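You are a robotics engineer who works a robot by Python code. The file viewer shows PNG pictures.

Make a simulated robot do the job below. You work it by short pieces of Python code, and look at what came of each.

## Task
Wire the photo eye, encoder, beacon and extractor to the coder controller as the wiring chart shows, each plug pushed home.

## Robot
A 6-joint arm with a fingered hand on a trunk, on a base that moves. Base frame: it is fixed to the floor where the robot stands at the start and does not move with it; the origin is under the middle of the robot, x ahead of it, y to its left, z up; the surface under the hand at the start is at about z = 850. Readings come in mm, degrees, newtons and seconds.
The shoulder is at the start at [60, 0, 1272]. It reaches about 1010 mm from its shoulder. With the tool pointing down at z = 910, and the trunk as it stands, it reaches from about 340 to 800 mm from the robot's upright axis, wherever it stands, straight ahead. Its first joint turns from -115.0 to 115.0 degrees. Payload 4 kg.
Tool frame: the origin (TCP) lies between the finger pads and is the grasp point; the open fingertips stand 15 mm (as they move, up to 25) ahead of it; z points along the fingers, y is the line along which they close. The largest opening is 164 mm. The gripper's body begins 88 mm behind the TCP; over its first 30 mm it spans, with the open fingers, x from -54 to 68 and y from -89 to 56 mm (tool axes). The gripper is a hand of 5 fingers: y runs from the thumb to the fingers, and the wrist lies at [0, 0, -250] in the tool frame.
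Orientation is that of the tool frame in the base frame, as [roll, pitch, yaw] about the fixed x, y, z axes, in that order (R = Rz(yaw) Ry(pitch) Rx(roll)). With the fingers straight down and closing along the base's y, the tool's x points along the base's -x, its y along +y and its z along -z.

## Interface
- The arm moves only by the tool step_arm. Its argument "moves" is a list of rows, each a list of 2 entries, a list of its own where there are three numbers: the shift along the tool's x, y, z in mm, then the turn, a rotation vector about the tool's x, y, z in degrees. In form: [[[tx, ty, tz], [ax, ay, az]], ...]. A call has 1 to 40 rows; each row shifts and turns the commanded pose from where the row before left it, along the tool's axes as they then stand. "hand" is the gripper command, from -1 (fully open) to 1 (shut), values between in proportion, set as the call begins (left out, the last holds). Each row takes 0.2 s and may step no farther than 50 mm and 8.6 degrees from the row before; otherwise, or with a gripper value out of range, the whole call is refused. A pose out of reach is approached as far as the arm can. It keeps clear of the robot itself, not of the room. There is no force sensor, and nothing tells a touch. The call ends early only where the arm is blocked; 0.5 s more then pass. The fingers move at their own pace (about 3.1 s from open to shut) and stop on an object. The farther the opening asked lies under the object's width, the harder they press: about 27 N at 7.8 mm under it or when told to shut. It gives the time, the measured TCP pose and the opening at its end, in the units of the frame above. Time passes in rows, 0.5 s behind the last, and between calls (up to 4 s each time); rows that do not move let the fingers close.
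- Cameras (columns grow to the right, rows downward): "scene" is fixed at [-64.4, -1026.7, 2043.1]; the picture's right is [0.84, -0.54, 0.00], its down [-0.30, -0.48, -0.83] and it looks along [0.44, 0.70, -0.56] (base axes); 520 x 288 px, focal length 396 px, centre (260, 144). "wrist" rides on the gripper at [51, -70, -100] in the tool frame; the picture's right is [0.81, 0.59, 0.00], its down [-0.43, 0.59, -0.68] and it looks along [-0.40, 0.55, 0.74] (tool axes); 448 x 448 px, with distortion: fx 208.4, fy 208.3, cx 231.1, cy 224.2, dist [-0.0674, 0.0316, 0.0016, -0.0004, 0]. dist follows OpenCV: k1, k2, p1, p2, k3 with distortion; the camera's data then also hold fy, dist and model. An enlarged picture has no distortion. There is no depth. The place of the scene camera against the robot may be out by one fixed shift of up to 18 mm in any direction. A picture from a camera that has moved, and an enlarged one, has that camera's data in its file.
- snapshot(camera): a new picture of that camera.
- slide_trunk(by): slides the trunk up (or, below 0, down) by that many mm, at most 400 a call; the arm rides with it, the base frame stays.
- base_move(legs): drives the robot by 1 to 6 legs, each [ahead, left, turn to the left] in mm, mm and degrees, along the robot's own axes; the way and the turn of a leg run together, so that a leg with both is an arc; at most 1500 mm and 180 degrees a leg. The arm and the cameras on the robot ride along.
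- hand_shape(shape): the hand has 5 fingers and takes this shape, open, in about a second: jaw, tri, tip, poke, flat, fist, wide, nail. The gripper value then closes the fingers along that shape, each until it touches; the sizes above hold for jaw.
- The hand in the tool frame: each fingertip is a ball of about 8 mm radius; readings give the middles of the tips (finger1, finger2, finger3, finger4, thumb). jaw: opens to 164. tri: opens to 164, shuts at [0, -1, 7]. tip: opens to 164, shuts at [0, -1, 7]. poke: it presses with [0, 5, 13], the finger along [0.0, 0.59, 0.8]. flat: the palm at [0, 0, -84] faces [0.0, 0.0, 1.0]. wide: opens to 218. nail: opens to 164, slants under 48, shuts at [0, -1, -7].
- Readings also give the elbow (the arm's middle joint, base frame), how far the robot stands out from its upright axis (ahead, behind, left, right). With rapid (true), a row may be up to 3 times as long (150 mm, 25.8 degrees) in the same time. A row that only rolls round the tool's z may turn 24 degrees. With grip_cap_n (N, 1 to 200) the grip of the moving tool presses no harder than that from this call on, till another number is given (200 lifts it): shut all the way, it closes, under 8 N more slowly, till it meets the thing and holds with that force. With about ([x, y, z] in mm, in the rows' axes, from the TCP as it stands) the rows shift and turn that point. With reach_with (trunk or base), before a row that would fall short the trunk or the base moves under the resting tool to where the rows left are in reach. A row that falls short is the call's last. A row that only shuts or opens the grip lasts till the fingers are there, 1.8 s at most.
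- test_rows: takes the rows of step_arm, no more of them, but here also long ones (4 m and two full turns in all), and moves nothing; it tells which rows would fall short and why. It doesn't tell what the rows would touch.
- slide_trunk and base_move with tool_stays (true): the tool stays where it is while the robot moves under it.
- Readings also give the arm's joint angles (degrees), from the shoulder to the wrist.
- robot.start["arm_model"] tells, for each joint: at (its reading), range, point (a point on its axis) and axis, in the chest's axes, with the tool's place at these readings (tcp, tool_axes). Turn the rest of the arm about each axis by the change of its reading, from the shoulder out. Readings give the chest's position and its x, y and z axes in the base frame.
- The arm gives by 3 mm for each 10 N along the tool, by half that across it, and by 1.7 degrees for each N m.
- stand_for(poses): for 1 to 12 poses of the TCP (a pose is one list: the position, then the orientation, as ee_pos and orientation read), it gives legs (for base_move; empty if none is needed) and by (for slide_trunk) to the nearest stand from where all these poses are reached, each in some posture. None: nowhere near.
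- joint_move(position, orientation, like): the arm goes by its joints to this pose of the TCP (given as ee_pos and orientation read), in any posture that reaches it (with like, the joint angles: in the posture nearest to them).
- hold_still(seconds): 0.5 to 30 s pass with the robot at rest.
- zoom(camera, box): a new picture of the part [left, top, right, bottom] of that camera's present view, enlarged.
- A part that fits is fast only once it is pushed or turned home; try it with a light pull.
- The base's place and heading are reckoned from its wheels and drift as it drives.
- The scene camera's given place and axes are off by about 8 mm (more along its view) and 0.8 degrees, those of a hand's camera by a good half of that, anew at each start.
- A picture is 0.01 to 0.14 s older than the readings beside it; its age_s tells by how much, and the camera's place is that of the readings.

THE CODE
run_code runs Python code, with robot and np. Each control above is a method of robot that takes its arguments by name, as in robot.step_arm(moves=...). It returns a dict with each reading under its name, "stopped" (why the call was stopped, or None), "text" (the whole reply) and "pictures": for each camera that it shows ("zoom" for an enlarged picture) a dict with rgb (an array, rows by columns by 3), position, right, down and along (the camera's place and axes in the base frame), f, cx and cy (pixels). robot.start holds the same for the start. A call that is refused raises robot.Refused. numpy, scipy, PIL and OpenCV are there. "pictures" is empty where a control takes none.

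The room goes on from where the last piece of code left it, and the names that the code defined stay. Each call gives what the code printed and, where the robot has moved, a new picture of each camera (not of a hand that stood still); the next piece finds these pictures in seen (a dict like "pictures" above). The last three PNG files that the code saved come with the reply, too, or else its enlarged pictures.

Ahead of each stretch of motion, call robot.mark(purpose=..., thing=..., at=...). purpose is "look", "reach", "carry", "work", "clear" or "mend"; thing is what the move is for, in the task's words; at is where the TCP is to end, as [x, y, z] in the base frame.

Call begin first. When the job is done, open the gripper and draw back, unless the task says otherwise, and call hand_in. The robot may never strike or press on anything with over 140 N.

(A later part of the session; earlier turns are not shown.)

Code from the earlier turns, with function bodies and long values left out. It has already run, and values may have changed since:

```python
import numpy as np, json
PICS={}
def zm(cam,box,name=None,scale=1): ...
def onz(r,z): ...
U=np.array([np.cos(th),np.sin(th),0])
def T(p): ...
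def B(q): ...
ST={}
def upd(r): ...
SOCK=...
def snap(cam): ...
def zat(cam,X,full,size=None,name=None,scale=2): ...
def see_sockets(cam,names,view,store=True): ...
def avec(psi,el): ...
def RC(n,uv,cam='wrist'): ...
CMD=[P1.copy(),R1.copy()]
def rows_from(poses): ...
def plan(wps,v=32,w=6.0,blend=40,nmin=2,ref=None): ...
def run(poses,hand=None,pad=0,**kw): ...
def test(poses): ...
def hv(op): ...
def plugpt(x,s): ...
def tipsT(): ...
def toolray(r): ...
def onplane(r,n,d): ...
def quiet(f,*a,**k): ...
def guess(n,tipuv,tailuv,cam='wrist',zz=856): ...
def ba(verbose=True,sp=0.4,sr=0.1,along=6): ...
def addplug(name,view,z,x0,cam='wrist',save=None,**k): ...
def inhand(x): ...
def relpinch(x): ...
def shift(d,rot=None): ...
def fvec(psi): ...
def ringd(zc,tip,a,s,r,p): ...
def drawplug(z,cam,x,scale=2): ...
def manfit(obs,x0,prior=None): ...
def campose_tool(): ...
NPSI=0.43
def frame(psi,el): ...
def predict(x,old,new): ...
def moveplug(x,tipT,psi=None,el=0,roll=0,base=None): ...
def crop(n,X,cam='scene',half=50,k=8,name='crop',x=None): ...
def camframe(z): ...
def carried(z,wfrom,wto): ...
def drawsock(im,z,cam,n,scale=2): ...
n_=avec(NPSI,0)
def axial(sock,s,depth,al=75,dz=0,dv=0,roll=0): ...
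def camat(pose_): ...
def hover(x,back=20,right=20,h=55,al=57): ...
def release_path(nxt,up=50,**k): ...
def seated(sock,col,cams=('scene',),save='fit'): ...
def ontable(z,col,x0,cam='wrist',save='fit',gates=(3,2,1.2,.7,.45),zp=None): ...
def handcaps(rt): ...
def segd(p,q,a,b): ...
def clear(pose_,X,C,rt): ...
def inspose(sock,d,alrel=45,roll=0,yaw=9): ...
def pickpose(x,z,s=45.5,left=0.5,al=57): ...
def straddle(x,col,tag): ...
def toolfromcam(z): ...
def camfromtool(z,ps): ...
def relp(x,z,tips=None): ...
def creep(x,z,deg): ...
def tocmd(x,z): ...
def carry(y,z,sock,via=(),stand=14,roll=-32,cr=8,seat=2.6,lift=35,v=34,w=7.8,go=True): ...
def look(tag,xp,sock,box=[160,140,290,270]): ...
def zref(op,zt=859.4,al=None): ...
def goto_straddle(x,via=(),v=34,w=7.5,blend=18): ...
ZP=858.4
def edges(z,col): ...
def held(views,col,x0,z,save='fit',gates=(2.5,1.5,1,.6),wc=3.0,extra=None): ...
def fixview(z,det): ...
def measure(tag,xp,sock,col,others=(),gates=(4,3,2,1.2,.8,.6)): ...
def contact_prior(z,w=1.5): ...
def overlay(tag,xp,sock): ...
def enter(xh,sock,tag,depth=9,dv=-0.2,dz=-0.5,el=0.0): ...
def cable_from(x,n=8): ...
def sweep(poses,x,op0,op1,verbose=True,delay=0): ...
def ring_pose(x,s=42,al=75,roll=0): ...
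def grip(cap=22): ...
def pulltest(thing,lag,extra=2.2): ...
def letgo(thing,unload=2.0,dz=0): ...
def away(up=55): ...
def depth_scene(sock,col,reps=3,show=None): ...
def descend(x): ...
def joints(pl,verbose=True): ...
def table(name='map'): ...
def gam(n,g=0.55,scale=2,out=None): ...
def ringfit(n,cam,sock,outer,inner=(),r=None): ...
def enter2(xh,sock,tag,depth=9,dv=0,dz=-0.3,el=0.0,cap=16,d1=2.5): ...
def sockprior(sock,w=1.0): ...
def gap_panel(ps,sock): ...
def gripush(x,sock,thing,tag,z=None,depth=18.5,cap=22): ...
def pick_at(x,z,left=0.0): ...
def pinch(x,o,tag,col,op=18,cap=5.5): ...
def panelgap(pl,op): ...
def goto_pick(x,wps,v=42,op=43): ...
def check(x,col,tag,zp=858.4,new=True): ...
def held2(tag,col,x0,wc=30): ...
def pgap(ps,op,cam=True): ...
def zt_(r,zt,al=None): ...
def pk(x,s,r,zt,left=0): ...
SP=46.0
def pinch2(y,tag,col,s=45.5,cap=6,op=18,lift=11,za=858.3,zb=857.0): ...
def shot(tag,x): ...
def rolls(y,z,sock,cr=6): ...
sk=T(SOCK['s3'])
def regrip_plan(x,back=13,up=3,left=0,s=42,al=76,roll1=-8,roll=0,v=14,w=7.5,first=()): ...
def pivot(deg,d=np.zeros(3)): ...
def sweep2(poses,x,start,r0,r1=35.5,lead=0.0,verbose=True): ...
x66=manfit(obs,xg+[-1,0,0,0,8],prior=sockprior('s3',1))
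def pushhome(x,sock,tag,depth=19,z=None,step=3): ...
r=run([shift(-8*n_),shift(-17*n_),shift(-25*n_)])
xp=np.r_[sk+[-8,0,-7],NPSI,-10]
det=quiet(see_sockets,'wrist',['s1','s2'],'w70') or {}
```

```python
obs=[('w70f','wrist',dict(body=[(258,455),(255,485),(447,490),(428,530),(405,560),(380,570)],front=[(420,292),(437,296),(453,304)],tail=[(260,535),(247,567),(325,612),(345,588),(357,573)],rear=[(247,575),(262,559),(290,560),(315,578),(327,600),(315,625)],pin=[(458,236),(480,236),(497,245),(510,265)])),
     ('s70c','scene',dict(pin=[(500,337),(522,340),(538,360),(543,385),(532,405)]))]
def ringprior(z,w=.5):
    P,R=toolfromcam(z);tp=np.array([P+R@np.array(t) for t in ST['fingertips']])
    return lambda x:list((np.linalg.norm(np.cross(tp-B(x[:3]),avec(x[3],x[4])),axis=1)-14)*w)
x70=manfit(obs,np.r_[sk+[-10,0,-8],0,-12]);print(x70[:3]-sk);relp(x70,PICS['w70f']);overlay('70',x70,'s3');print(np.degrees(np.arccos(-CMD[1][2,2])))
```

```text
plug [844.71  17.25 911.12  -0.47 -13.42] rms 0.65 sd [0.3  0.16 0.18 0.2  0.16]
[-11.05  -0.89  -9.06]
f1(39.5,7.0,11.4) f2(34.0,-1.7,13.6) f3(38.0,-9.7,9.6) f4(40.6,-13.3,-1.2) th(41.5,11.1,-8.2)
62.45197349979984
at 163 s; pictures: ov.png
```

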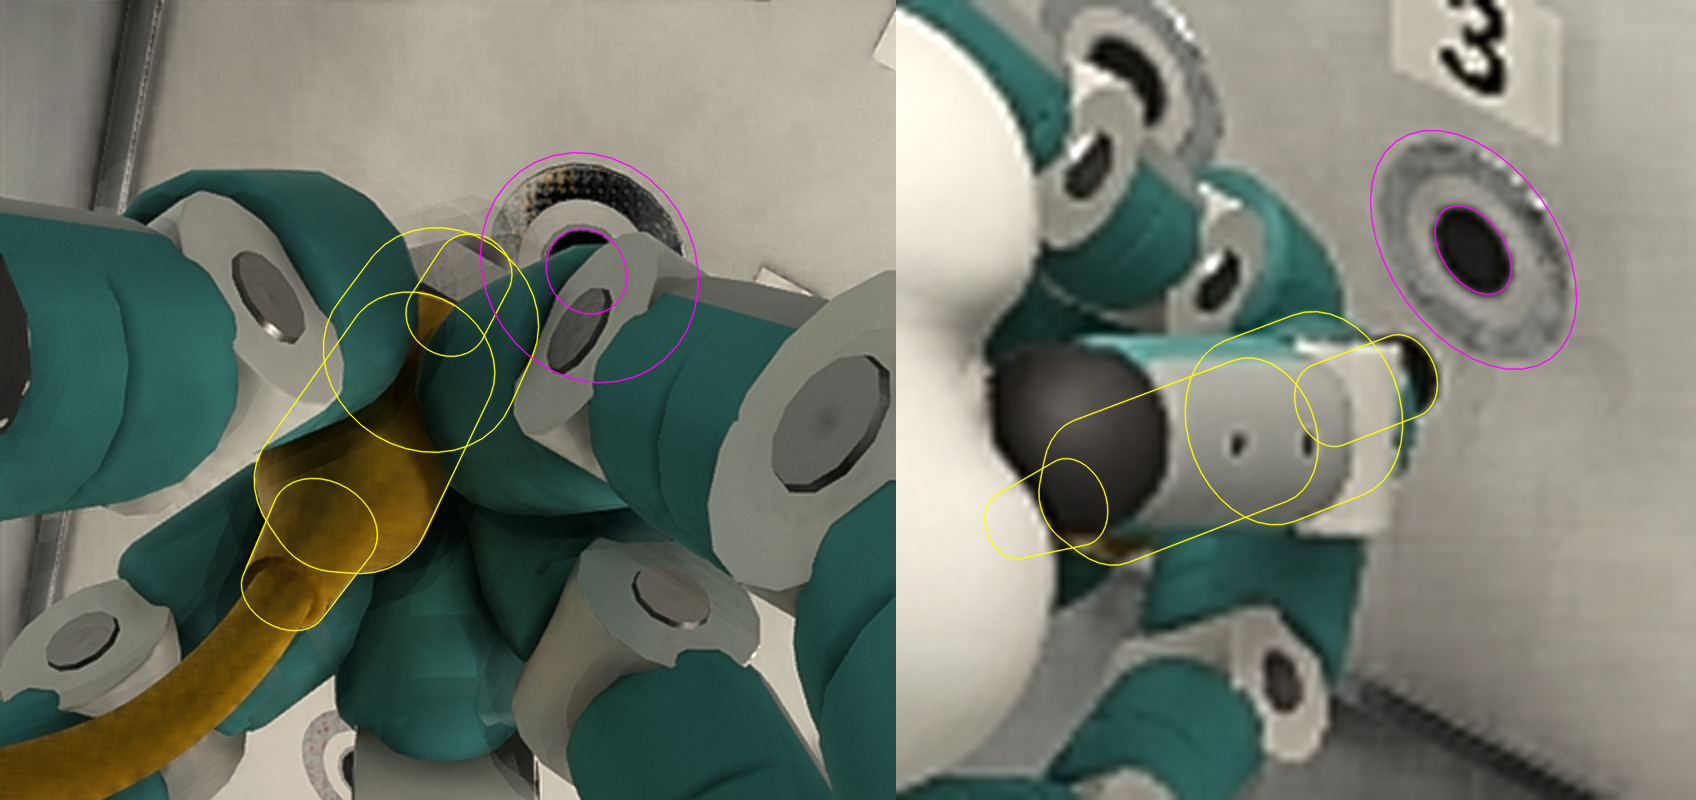

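```python
old=tuple(c.copy() for c in CMD)
pl=[moveplug(x70,sk+[-9,-0.5,-5],el=-7),moveplug(x70,sk+[-6.5,0,-1],el=-1.5),moveplug(x70,sk+[-4,0,0],el=0)]
robot.mark(purpose='mend',thing='yellow plug, line up with socket 3',at=pl[-1][0].tolist())
r=run(pl);print(r['fingertips']);xp=predict(x70,old,tuple(CMD));look('71',xp,'s3')
det=quiet(see_sockets,'wrist',['s1','s2'],'w71') or {}
PICS['w71f']=fixview(PICS['w71'],det)
x71=predict(x70,toolfromcam(PICS['w70f']),toolfromcam(PICS['w71f']));print(x71-np.r_[sk,0,0]);overlay('71',x71,'s3')
```

```text
t 163.9 stopped None err [ 1.95 -0.24  0.57] rot [-0.11 -0.23 -0.28] open 18.1 q [-18.9, 64.7, 0.0, 107.0, -0.3, -67.8, 35.7]
[[8.0, -4.3, 5.5], [3.2, 3.1, 8.6], [-6.0, 3.7, 5.4], [-15.4, -3.3, 5.3], [0.5, -23.0, 7.1]]
view fix [ 0.87 -0.54  0.1 ] [-0.01 -0.02 -0.07] res 0.9946941863552705
[-4.62  0.18 -0.79  0.34 -0.03]
at 164 s; pictures: scene, wrist, s71c.png, sock_wrist.png, ov.png
```

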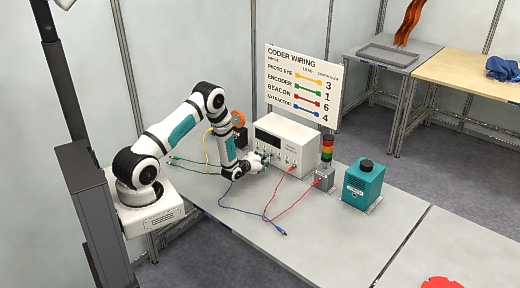

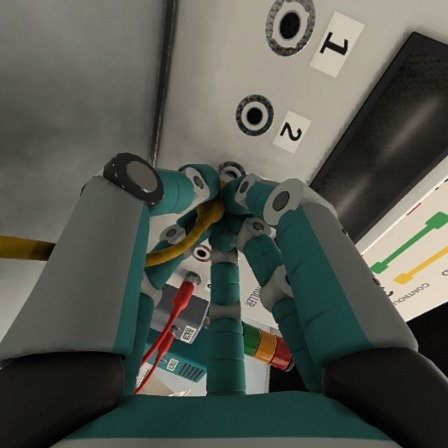

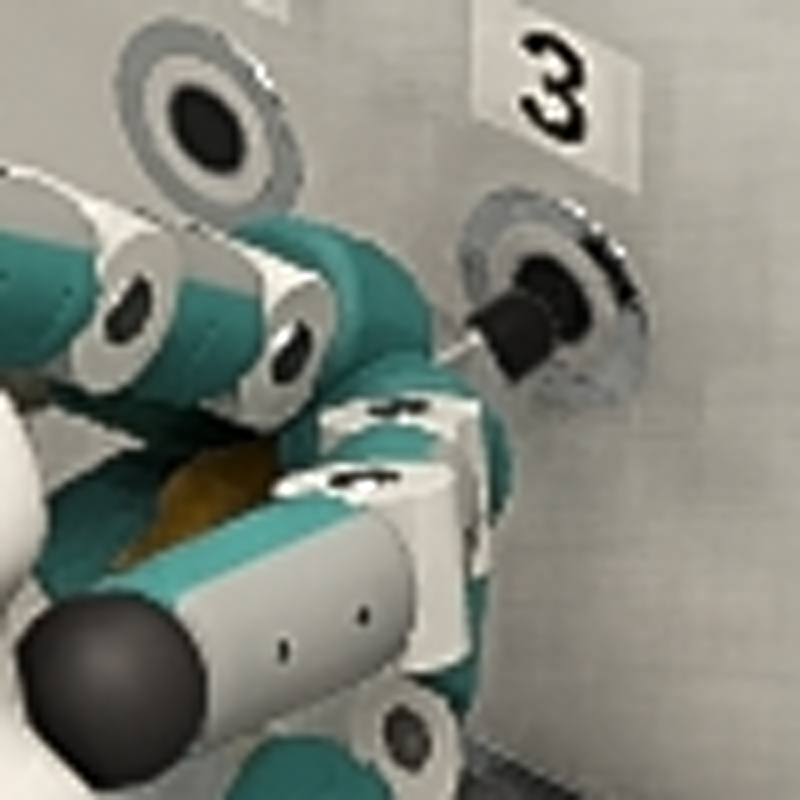

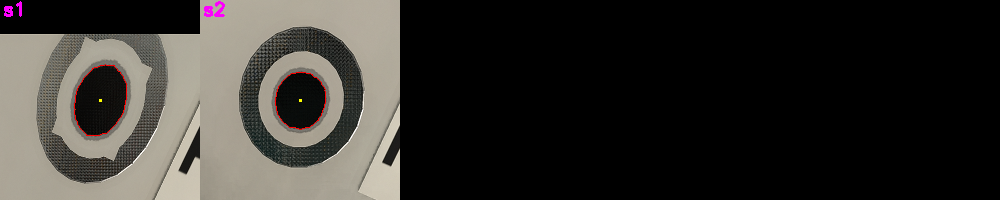

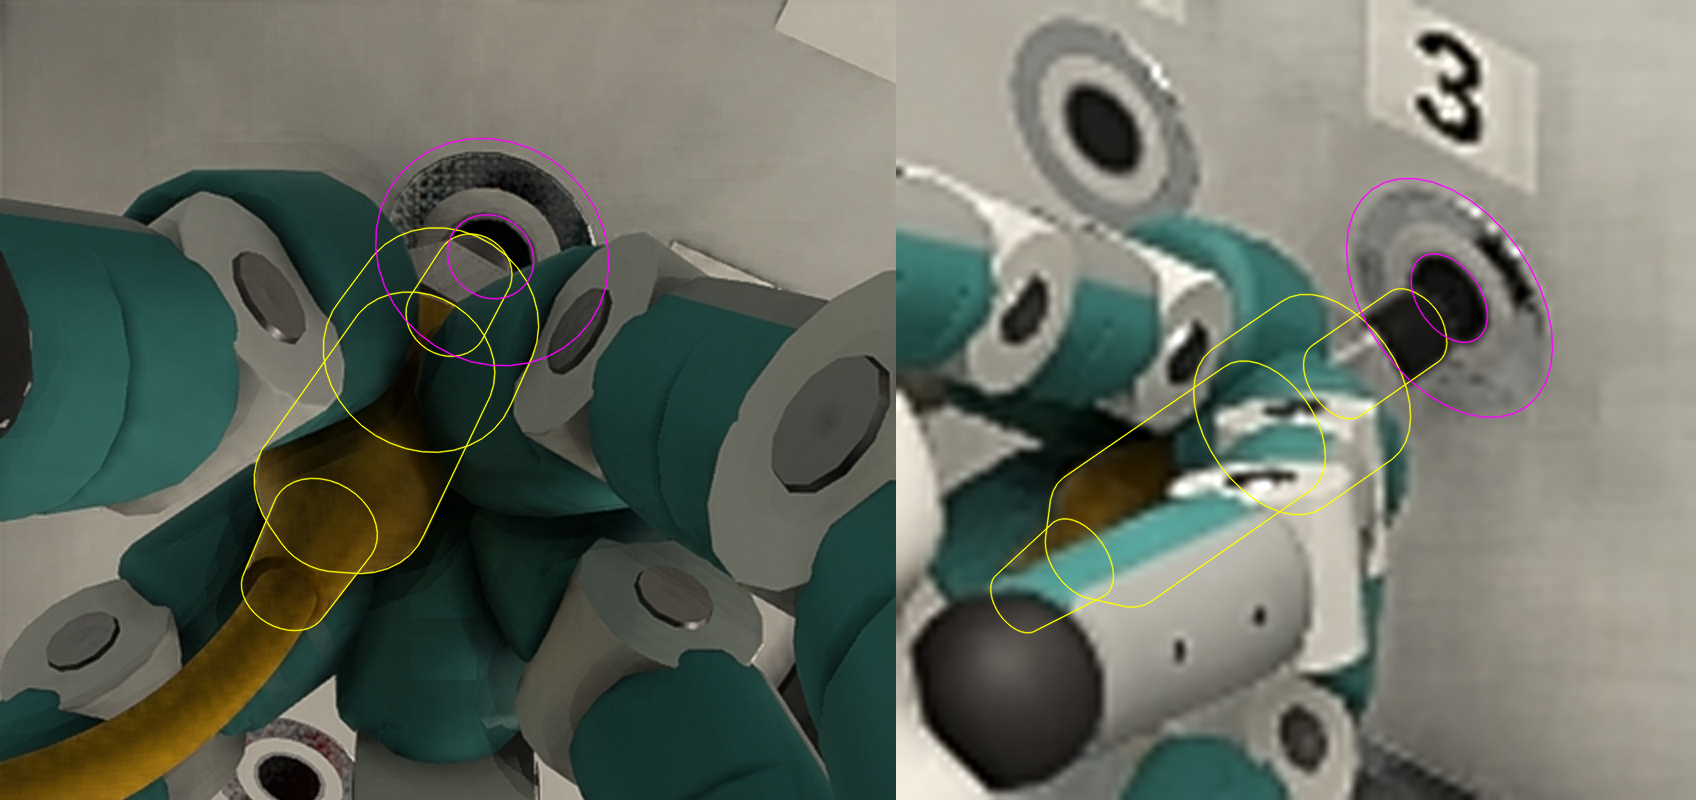

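```python
x71[1]-=0.3
pl=[moveplug(x71,sk+[d,0,0]) for d in(-2,1,4,7,10,13,16,19)];print(gap_panel(pl[-1],'s3'))
robot.mark(purpose='work',thing='yellow plug, push home in socket 3',at=pl[-1][0].tolist())
r=run(pl);print(r['fingertips']);xp=np.r_[sk+[13,0,0],NPSI,0];look('72',xp,'s3')
det=quiet(see_sockets,'wrist',['s1','s2'],'w72') or {}
PICS['w72f']=fixview(PICS['w72'],det)
x72=predict(x71,toolfromcam(PICS['w71f']),toolfromcam(PICS['w72f']));print(x72-np.r_[sk,0,0]);overlay('72',xp,'s3')
```

```text
[ 8.7  7.8  8.  11.5 14.1]
t 165.7 stopped None err [-6.03  0.43  0.3 ] rot [-0.06  0.06 -0.09] open 18.5 q [-18.8, 65.4, 0.0, 103.7, -0.6, -64.8, 35.9]
[[8.0, -4.3, 5.5], [3.2, 3.1, 8.6], [-6.0, 3.7, 5.4], [-14.8, -1.8, 4.2], [-0.3, -22.0, 6.5]]
view fix [ 1.56 -0.46  0.51] [ 0.01 -0.05 -0.06] res 0.6008903699778788
[13.99  0.   -0.33  0.38 -0.22]
at 166 s; pictures: scene, wrist, s72c.png, sock_wrist.png, ov.png
```

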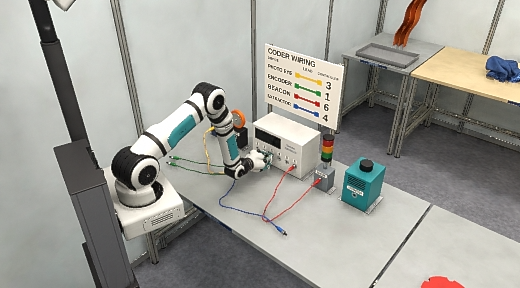

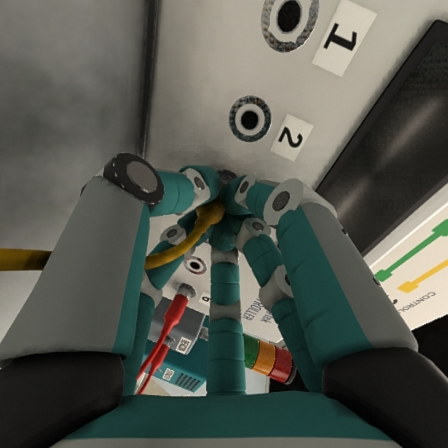

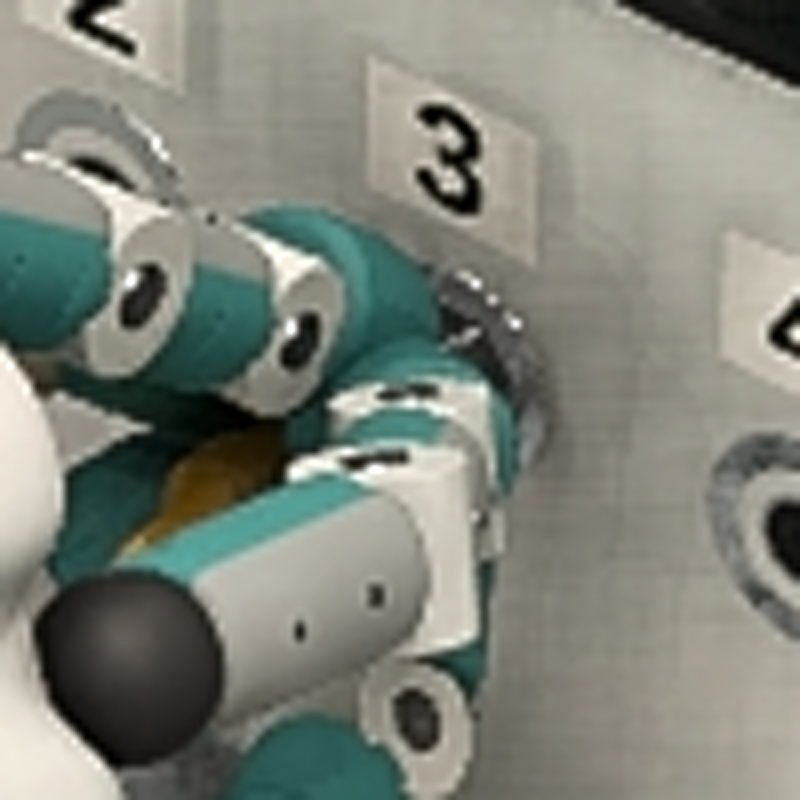

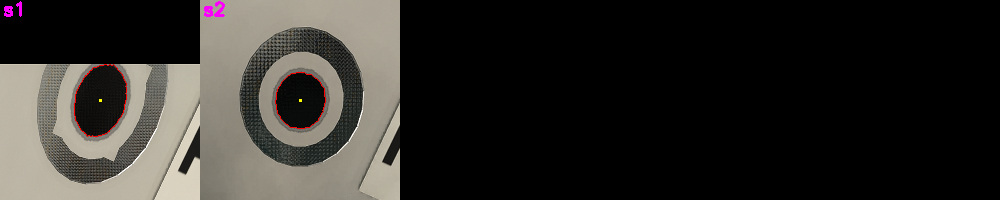

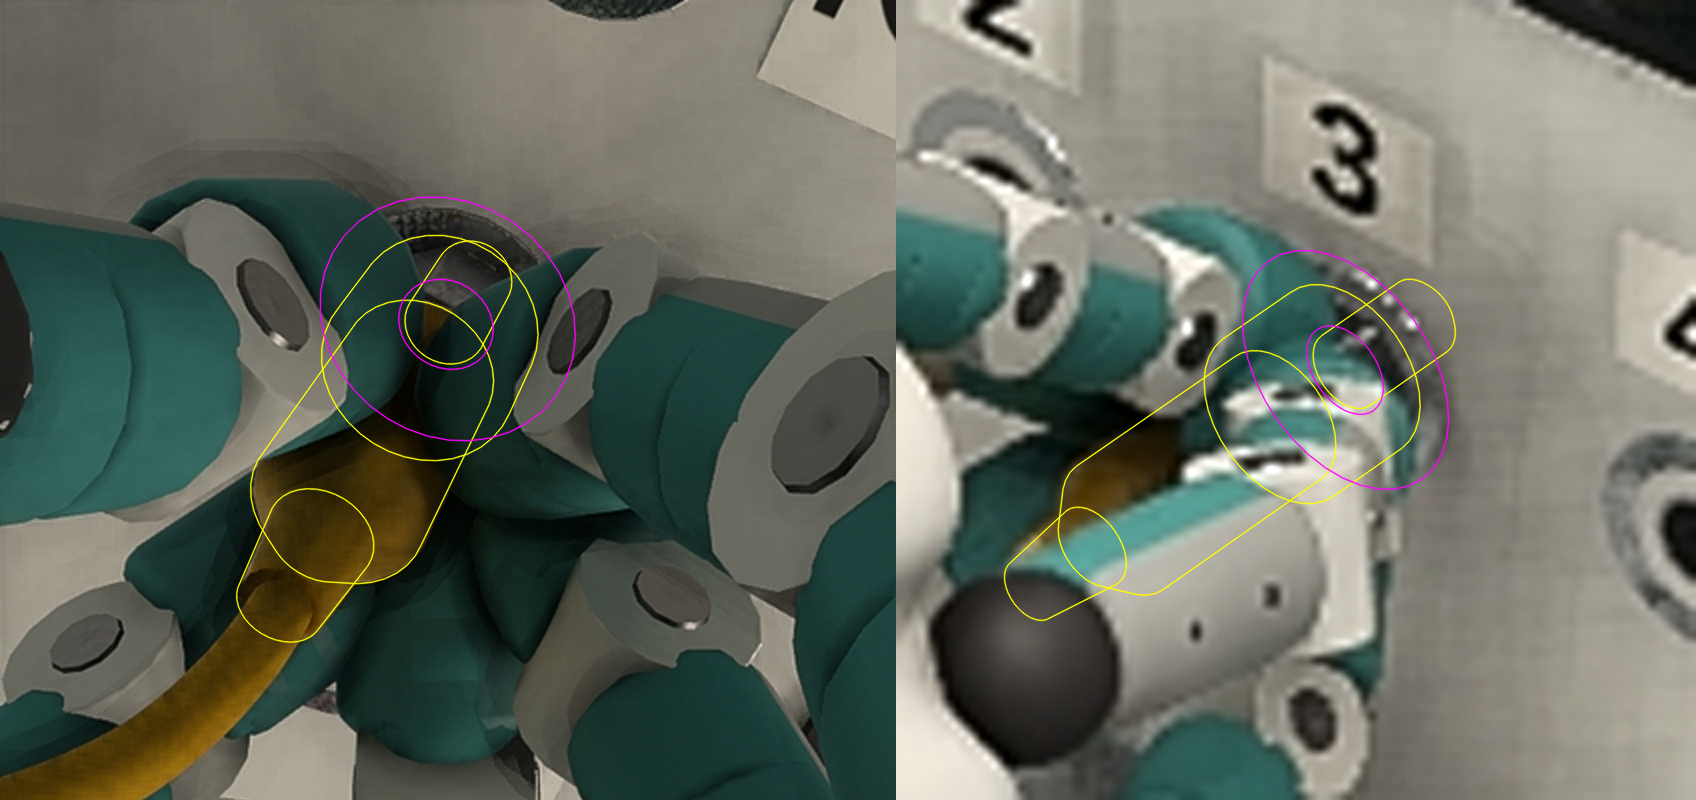

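```python
r=pulltest('yellow plug in socket 3',5.5,2.4);print(r['fingertips'])
look('73',xp,'s3');det=quiet(see_sockets,'wrist',['s1','s2'],'w73') or {}
PICS['w73f']=fixview(PICS['w73'],det);overlay('73',xp,'s3')
W=snap('wrist');zat('wrist',SOCK['s6']-15*n_,W,size=75,name='w73s6');table()
```

```text
t 166.4 stopped None err [1.93 0.37 0.2 ] rot [-0.05 -0.02 -0.15] open 18.5 q [-18.8, 65.2, 0.0, 104.2, -0.4, -65.6, 35.8]
[[8.0, -4.3, 5.5], [3.2, 3.1, 8.6], [-6.0, 3.7, 5.4], [-14.8, -1.8, 4.2], [-0.3, -22.0, 6.5]]
view fix [0.57 0.29 0.76] [-0.01 -0.09  0.02] res 1.1220063176793924
at 166 s; pictures: scene, wrist, ov.png, w73s6.png, map.png
```

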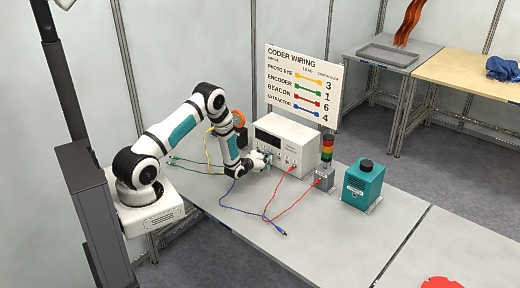

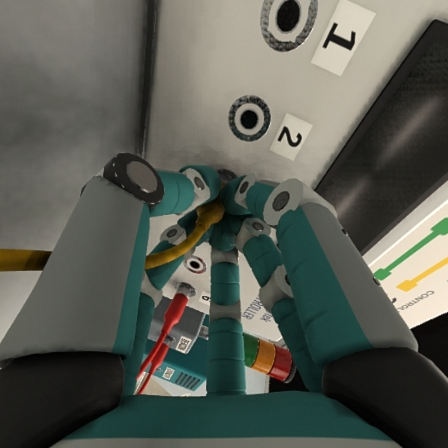

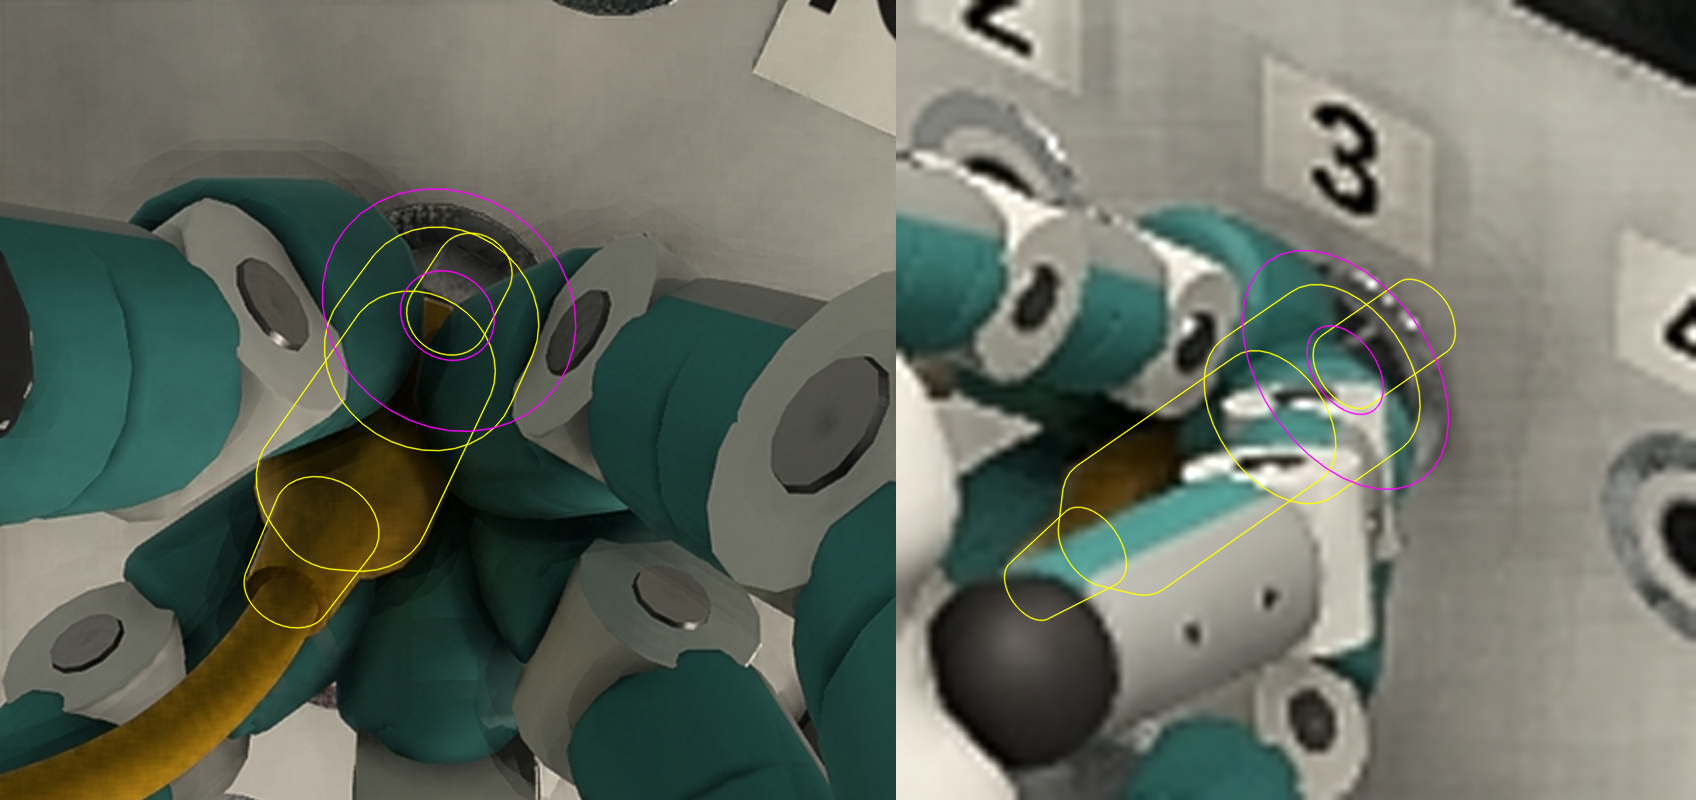

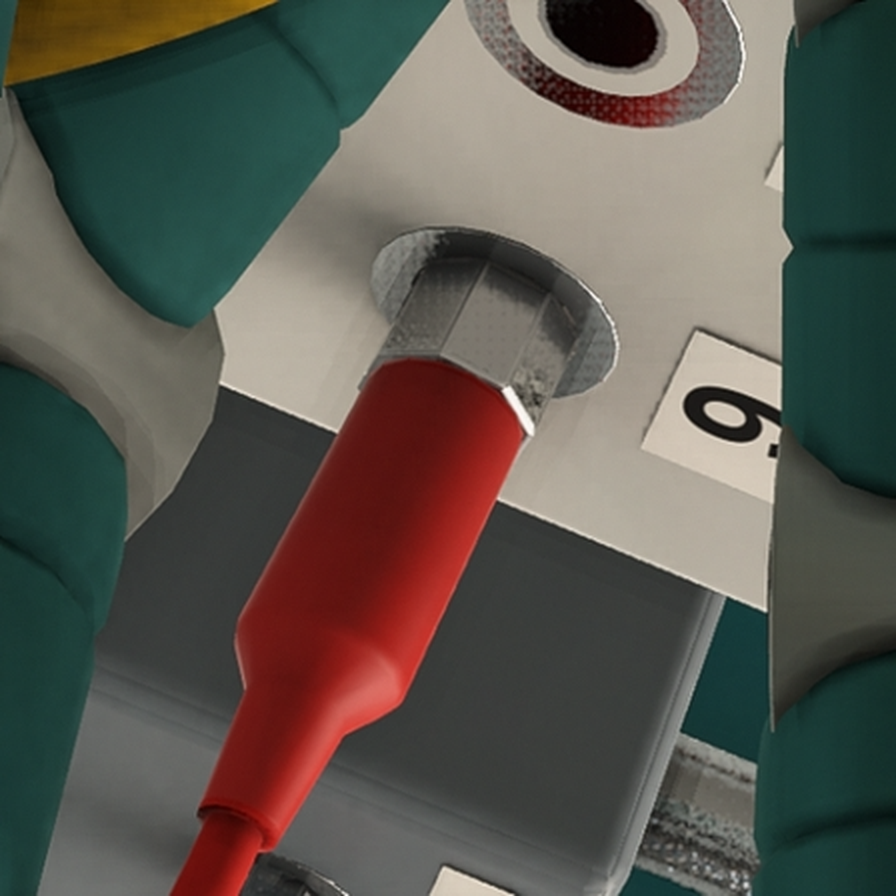

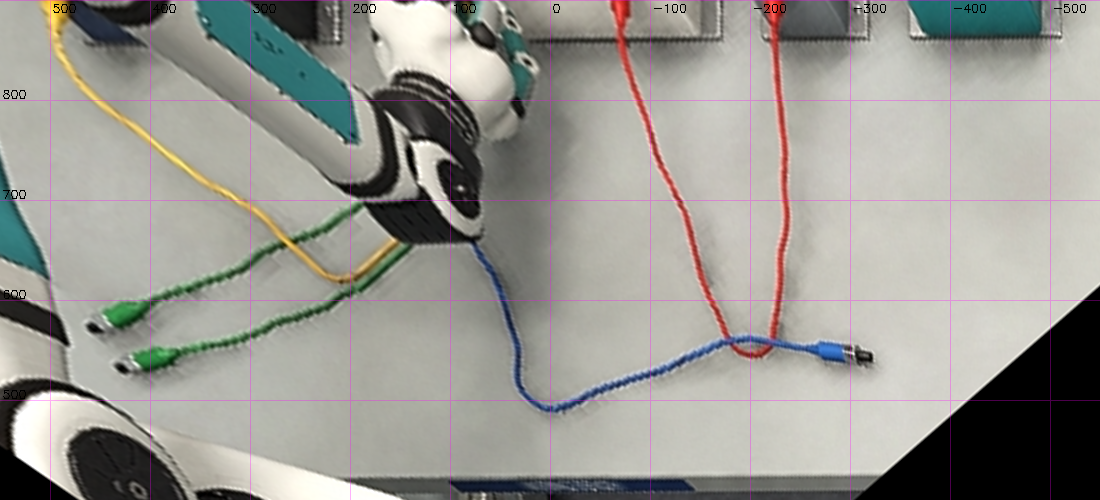

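```python
x0=guess('s64',(2,325),(48,410),cam='scene',zz=ZP);print(x0)
xb2=ontable(PICS['s64'],'b',x0,cam='scene',gates=(5,3,2,1.2,.8))
old=tuple(c.copy() for c in CMD);CMD[0]=CMD[0]+1*n_
pl=plan(away(60)+[pk(xb2,SP+8,23.5,945),pk(xb2,SP,23.5,895)],v=36,w=7.5,blend=16);CMD[0],CMD[1]=old
print(len(pl),[round(pgap(p,50)) for p in pl]);joints(pl);sweep(pl,np.r_[sk+[13,0,0],NPSI,0],54,54);test(pl)
```

```text
[758.42 221.19 858.4   62.18   0.3 ]
plug [754.89 217.33 858.39  62.46  -1.04] {} n [(116, 8)] med 0.28
15 [17, 26, 36, 42, 46, 49, 53, 56, 60, 63, 65, 67, 66, 64, 63]
[[-19 -19 -19 -18 -17 -17 -16 -16 -17 -17 -18 -19 -20 -20 -21]
 [ 64  61  56  54  52  51  50  49  48  48  48  49  52  55  57]
 [106 110 114 116 116 116 116 114 113 110 108 104 101 100  99]
 [ -1  -1  -1  -7 -14 -22 -30 -39 -49 -59 -71 -83 -87 -85 -84]
 [-66 -67 -66 -63 -59 -55 -51 -47 -44 -41 -39 -39 -39 -39 -39]
 [ 36  36  36  36  36  37  40  43  48  55  63  71  74  72  71]
 [  0   0   0   0   0   0   0   0   0   0   0   0   0   0   0]]
[[ 7  6  5  6 15 29 29 31 30 31 33 37 42 46 51 56 61 67 72 76 80 84 89 94 95 97 97 97 98 98]
 [14 12  7  8 17 30 30 31 29 29 29 30 33 36 40 44 48 52 56 60 65 70 76 82 82 83 81 79 79 78]
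 [14 18 22 27 32 37 40 43 45 47 48 49 51 52 54 56 58 60 61 62 64 65 67 67 66 66 65 64 64 63]
 [33 35 45 54 69 83 86 89 89 89 89 88 87 86 86 85 84 84 83 83 82 81 80 79 70 61 50 39 33 28]]
every row is in reach
fingertips at the last pose, as now bent (base frame): [[648.0, 390.0, 911.0], [658.0, 393.0, 911.0], [663.0, 386.0, 910.0], [666.0, 379.0, 903.0], [642.0, 379.0, 897.0]]
at 166 s; pictures: scene, wrist, fit.png
```

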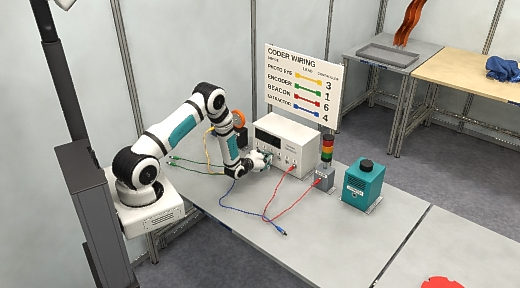

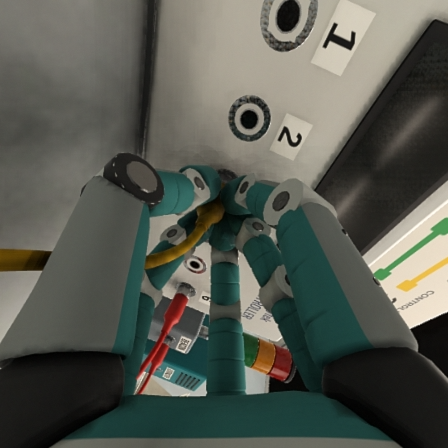

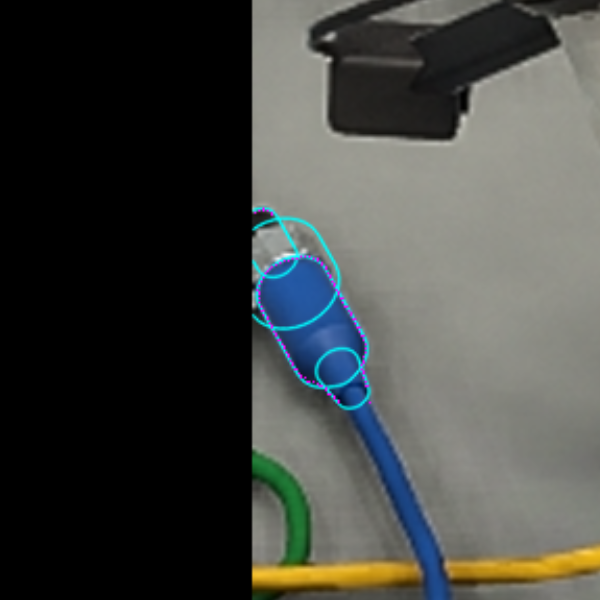

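```python
r=letgo('yellow plug in socket 3',unload=1.5);print(r['fingertips'])
if r['opening']<48: r=run([tuple(CMD)]);print(r['fingertips'])
robot.mark(purpose='reach',thing='blue lead, first plug',at=pk(xb2,SP,23.5,865)[0].tolist())
pl=plan(away(60)+[pk(xb2,SP+8,23.5,945),pk(xb2,SP,23.5,895)],v=36,w=7.5,blend=16)
r=run(pl,hand=hv(50))
depth_scene('s3','y')
zw=zm('wrist',[110,110,270,270],'w74',2);S=snap('scene');zat('scene',plugpt(xb2,30),S,name='s74')
```

```text
t 167.5 stopped None err [ 0.52 -0.62  0.9 ] rot [-0.03 -0.11 -0.21] open 53.9 q [-18.8, 65.2, 0.0, 104.2, -0.5, -65.5, 35.8]
[[32.4, -10.8, 6.7], [21.2, 27.6, 6.1], [-20.3, 27.8, 7.2], [-34.4, -11.8, 6.6], [-0.3, -35.2, 7.8]]
t 170.9 stopped None err [0.98 0.92 1.2 ] rot [ 0.14 -0.05 -0.22] open 49.9 q [-20.4, 56.1, 0.0, 99.0, -84.1, -38.9, 70.7]
s3 depth,yaw,pitch [12.93  0.59 -0.66] sd [0.05 0.05 0.05]
at 171 s; pictures: scene, wrist, crop.png, w74.png, s74.png
```

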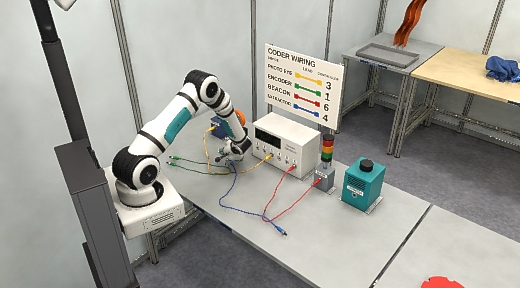

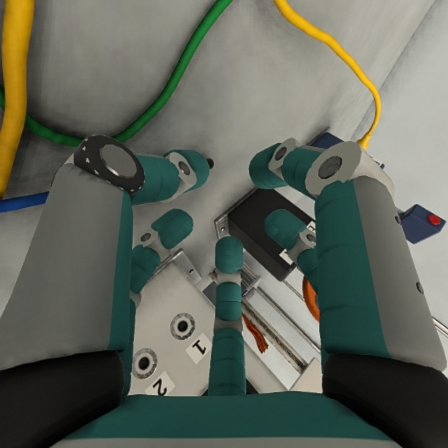

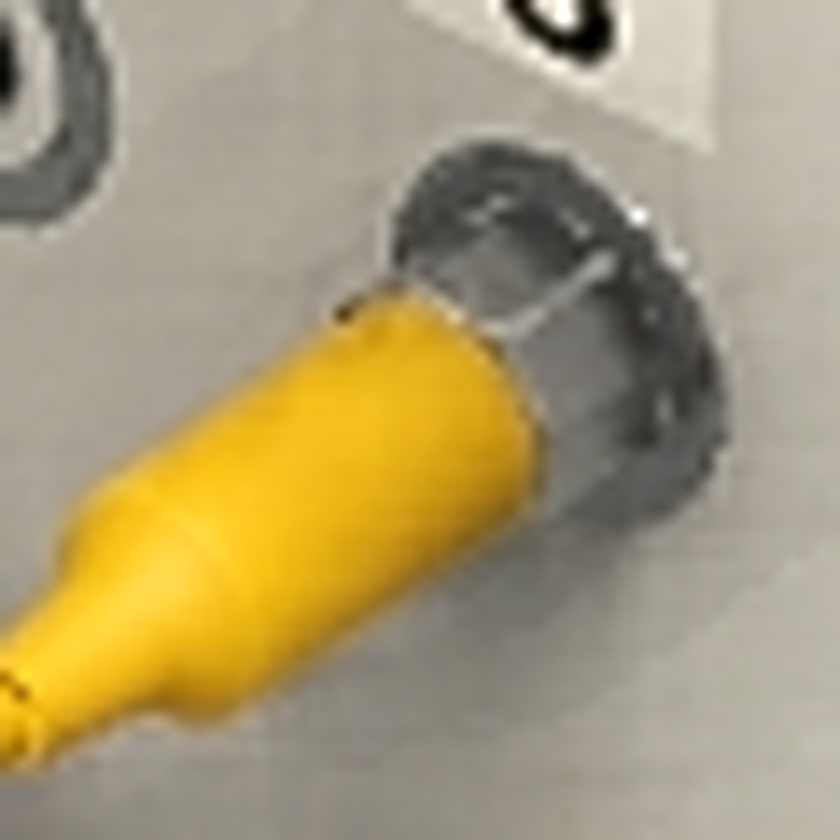

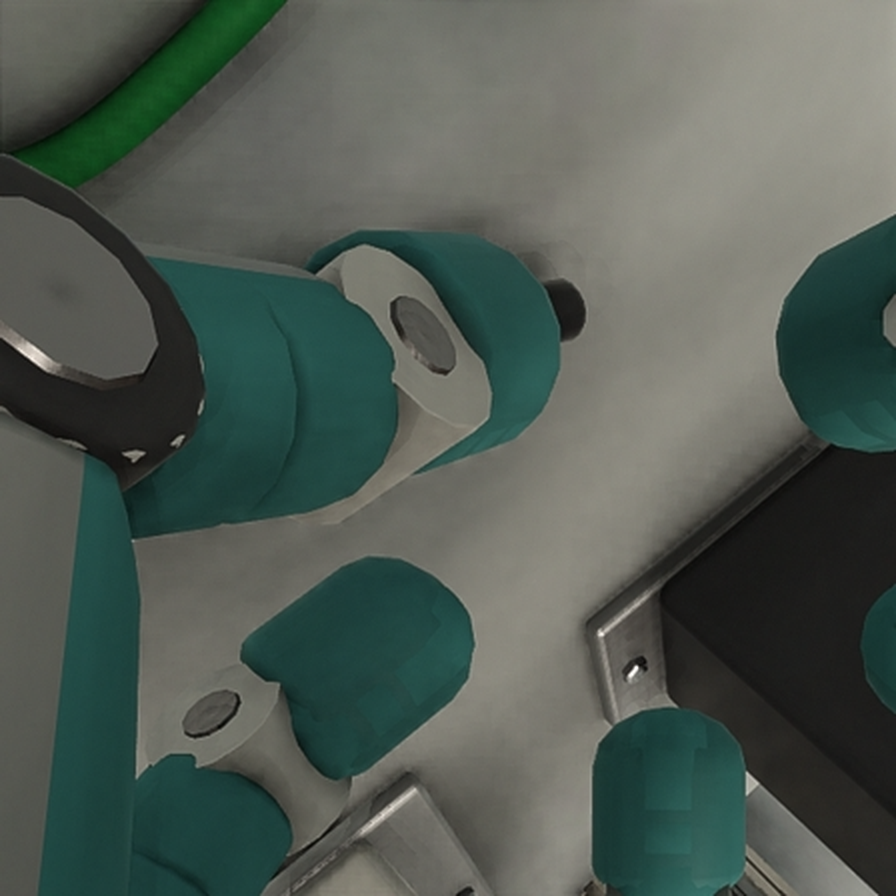

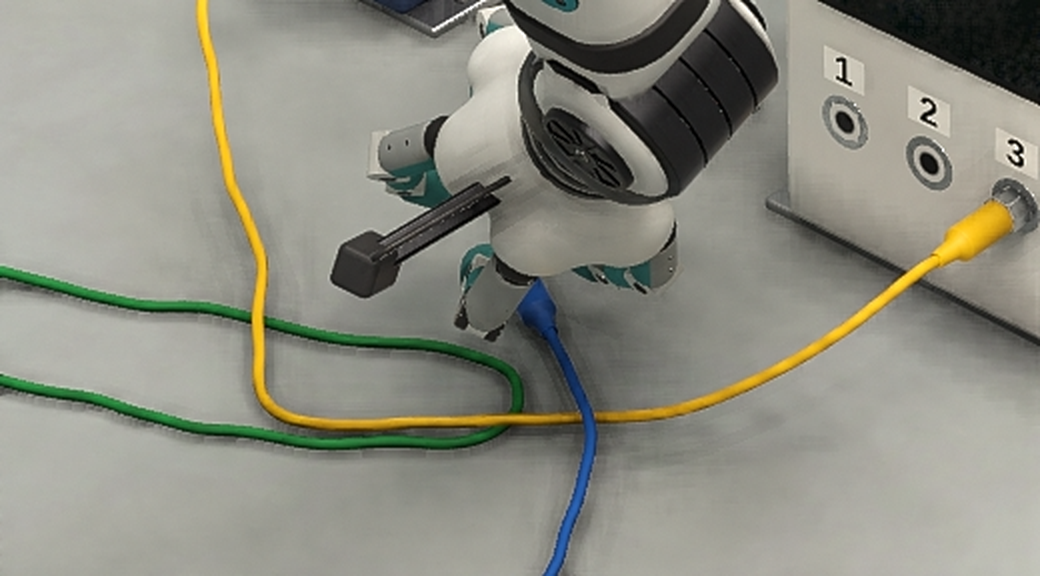

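```python
PICS['w74f']=fixview(PICS['w74'],{})
obs=[('w74f','wrist',dict(pin=[(548,281),(570,282),(583,298),(586,320),(575,337)])),('s74','scene',dict(body=[(520,312),(556,305),(548,290)],tail=[(541,333),(557,327)],rear=[(550,337)]))]
xb=manfit(obs,xb2,prior=lambda y:[(y[2]-ZP)*20,(y[4]-.2)*5,(y[3]-xb2[3])*.3]);print(xb-xb2)
def down(x,frm=None):
    pl=plan([pk(x,SP,23.5,878)],v=14,w=7,blend=5)[:-1]+[pk(x,SP,23.5,876),pk(x,SP,23.5,869),pk(x,SP,23.5,865.5)]
    r=run(pl,hand=hv(43));print(r['fingertips'])
if np.abs(xb-xb2)[:2].max()<4 and abs(xb[3]-xb2[3])<5:
    down(xb);y,o=check(xb,'b','75')
```

```text
view fix [-0.16 -0.3  -0.2 ] [0. 0. 0.] res 0
plug [755.84 216.57 858.4   64.22   0.14] rms 0.66 sd [0.19 0.15 0.05 0.39 0.21]
[ 0.95 -0.75  0.    1.76  1.18]
t 172.1 stopped None err [ 0.08 -0.51  0.5 ] rot [-0.08  0.11 -0.05] open 41.8 q [-20.0, 60.9, 0.0, 95.0, -85.7, -39.8, 70.0]
[[27.3, -9.4, 6.6], [17.3, 23.3, 6.9], [-16.4, 23.4, 4.9], [-27.4, -8.2, 6.3], [0.1, -29.3, 6.0]]
plug [754.61 215.34 858.4   61.8   -0.87] {} n [(410, 93)] med 0.53
f1(26.7,25.9,26.4) f2(11.6,-0.7,41.4) f3(25.1,-28.7,28.2) f4(45.9,-19.9,3.5) th(48.2,14.7,3.0)
off: left 2.6, s 47.1
at 172 s; pictures: scene, wrist, w75.png, fit.png
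```

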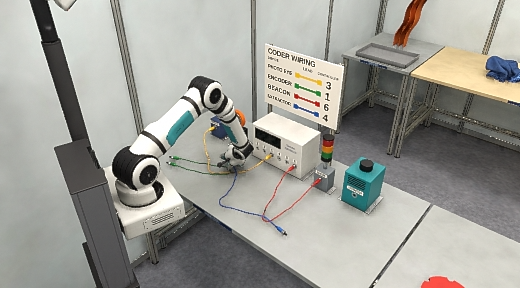

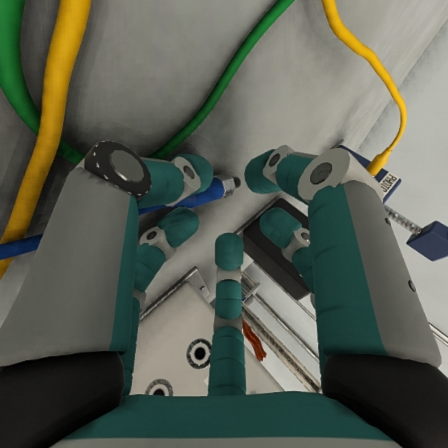

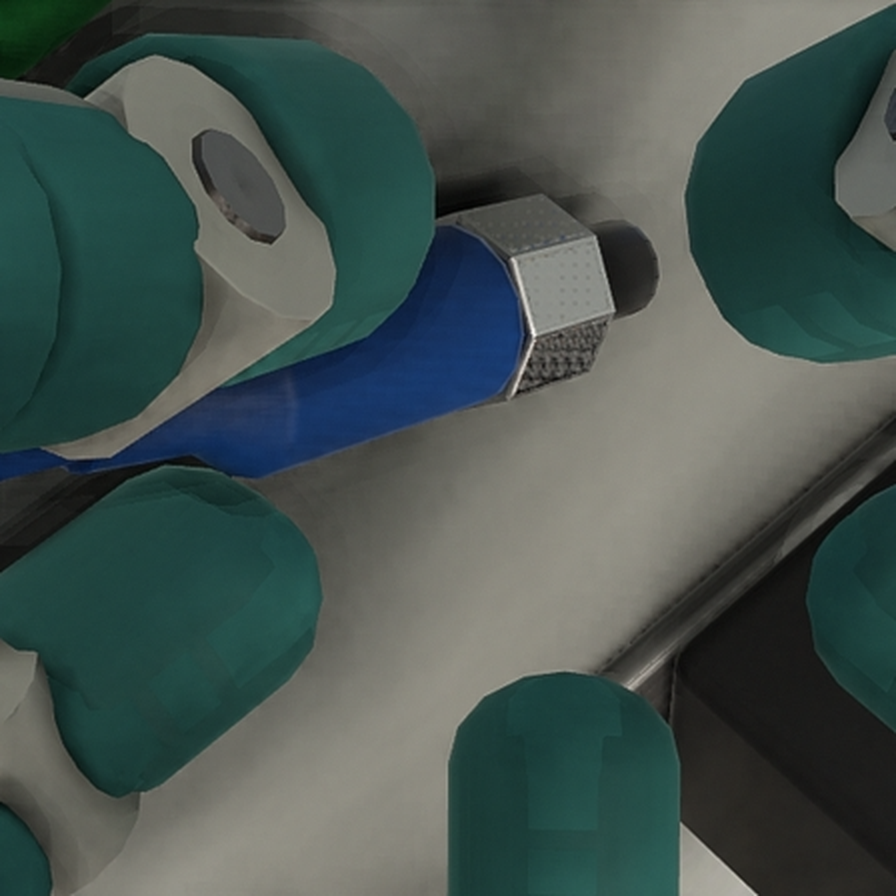

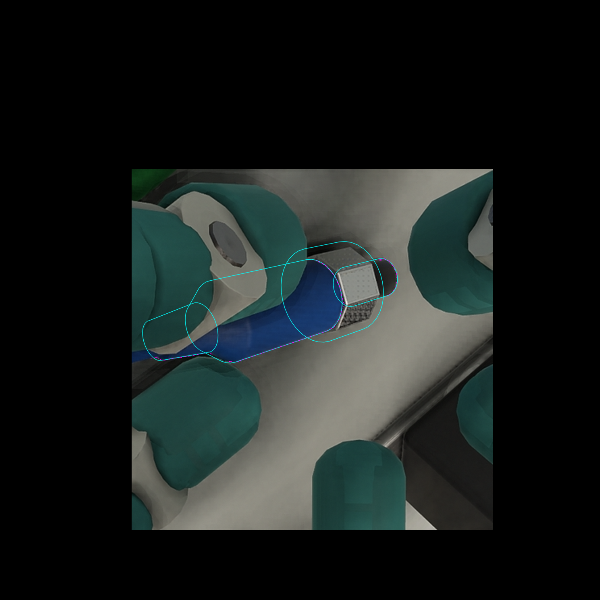

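```python
gp=np.array([T(onz(RC('s74',p,'scene'),853.2)) for p in [(280,325),(340,340),(400,343),(450,348),(490,359),(512,377),(517,400),(510,425)]]);print(gp.round(0).T)
for s in (45.5,43):
  for rr in (29.5,23):
    P,R=pk(y,s,23.5,858.3+(0 if rr<25 else 3.5));caps=[(P+R@a,P+R@b,r_) for a,b,r_ in handcaps([rr]*5)]
    print(s,rr,[round(min(segd(B(gp[k]),B(gp[k+1]),a,b)-2.3-r_ for k in range(len(gp)-1)),1) for a,b,r_ in caps[12:15]],T(caps[14][0]).round(0),T(caps[14][1]).round(0))
```

```text
[[663. 672. 687. 698. 703. 701. 691. 678.]
 [253. 227. 207. 189. 171. 156. 143. 134.]
 [853. 853. 853. 853. 853. 853. 853. 853.]]
45.5 29.5 [np.float64(8.0), np.float64(-4.1), np.float64(-5.3)] [698. 166. 861.] [716. 181. 858.]
45.5 23 [np.float64(5.9), np.float64(-6.2), np.float64(-5.5)] [703. 168. 860.] [721. 182. 859.]
43 29.5 [np.float64(8.5), np.float64(-4.5), np.float64(-5.1)] [700. 169. 861.] [717. 183. 858.]
43 23 [np.float64(6.4), np.float64(-6.1), np.float64(-5.4)] [704. 170. 860.] [723. 184. 859.]
at 172 s; pictures: none, as the robot has not moved
```

```python
for al in (47,42,39,36):
  ALP=al
  for rr in (29.5,22):
    P,R=pk(y,46,23.5,858.3+(0 if rr<25 else 3.5));caps=[(P+R@a,P+R@b,r_) for a,b,r_ in handcaps([rr]*5)]
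    print(al,rr,[round(float(min(segd(B(gp[k]),B(gp[k+1]),a,b)-2.3-r_ for k in range(len(gp)-1))),1) for a,b,r_ in caps[12:15]],T(caps[14][0]).round(0),T(caps[14][1]).round(0))
  x=np.r_[T(SOCK['s4']),NPSI,0];P,R=pk(x,46,21,x[2]);print('  panel gap at depth 0',round(min(856-max((P+R@a)@U,(P+R@b)@U)-r_ for a,b,r_ in handcaps([16,16,16,21,21])),1))
ALP=47
```

```text
47 29.5 [7.9, -4.1, -5.3] [698. 166. 861.] [716. 180. 858.]
47 22 [6.0, -5.8, -5.1] [704. 168. 860.] [722. 182. 859.]
  panel gap at depth 0 11.8
42 29.5 [12.5, -2.2, -3.9] [698. 166. 863.] [716. 180. 859.]
42 22 [10.5, -4.1, -3.4] [704. 168. 862.] [722. 182. 859.]
  panel gap at depth 0 7.8
39 29.5 [15.3, -1.0, -3.1] [698. 166. 864.] [716. 180. 859.]
39 22 [13.3, -3.1, -2.5] [704. 169. 863.] [722. 182. 859.]
  panel gap at depth 0 5.5
36 29.5 [18.1, 0.1, -2.3] [698. 166. 865.] [716. 180. 859.]
36 22 [16.0, -2.0, -1.6] [704. 169. 864.] [722. 182. 859.]
  panel gap at depth 0 3.3
at 172 s; pictures: none, as the robot has not moved
```

```python
ALP=43
z=pinch2(y,'76','b',s=46.0);gam('w76',.7);ALP=47
```

```text
t 172.9 stopped None err [-0.75 -0.98  4.25] rot [ 0.03 -0.07  0.11] open 42.2 q [-21.5, 59.7, 0.0, 96.1, -85.7, -34.9, 72.6]
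[[27.8, -9.4, 7.5], [16.9, 23.4, 7.5], [-16.5, 24.1, 6.1], [-26.6, -8.3, 6.7], [-0.2, -28.1, 6.2]]
t 174.0 stopped None err [-0.44 -0.65  0.95] rot [-0.25  0.03  0.23] open 26.7 q [-21.5, 60.2, 0.0, 95.8, -85.6, -34.9, 72.4]
[[12.7, -4.8, 2.6], [7.9, 11.1, 2.2], [-8.6, 11.8, 2.6], [-19.6, -1.7, 5.8], [0.0, -20.1, 6.0]]
t 174.9 stopped None err [ 0.36 -2.87  3.75] rot [ 0.03 -0.07  0.21] open 26.4 q [-21.5, 58.2, 0.0, 96.9, -86.7, -34.9, 73.8]
[[15.3, -5.4, 4.1], [8.7, 12.8, 4.9], [-10.2, 13.5, 3.8], [-21.8, -3.7, 6.8], [-0.5, -20.6, 5.7]]
tip distance 27.2
view fix [-0.03  0.78 -0.54] [0. 0. 0.] res 0
at 175 s; pictures: scene, wrist, s76.png, s76c.png, w76g.png
```

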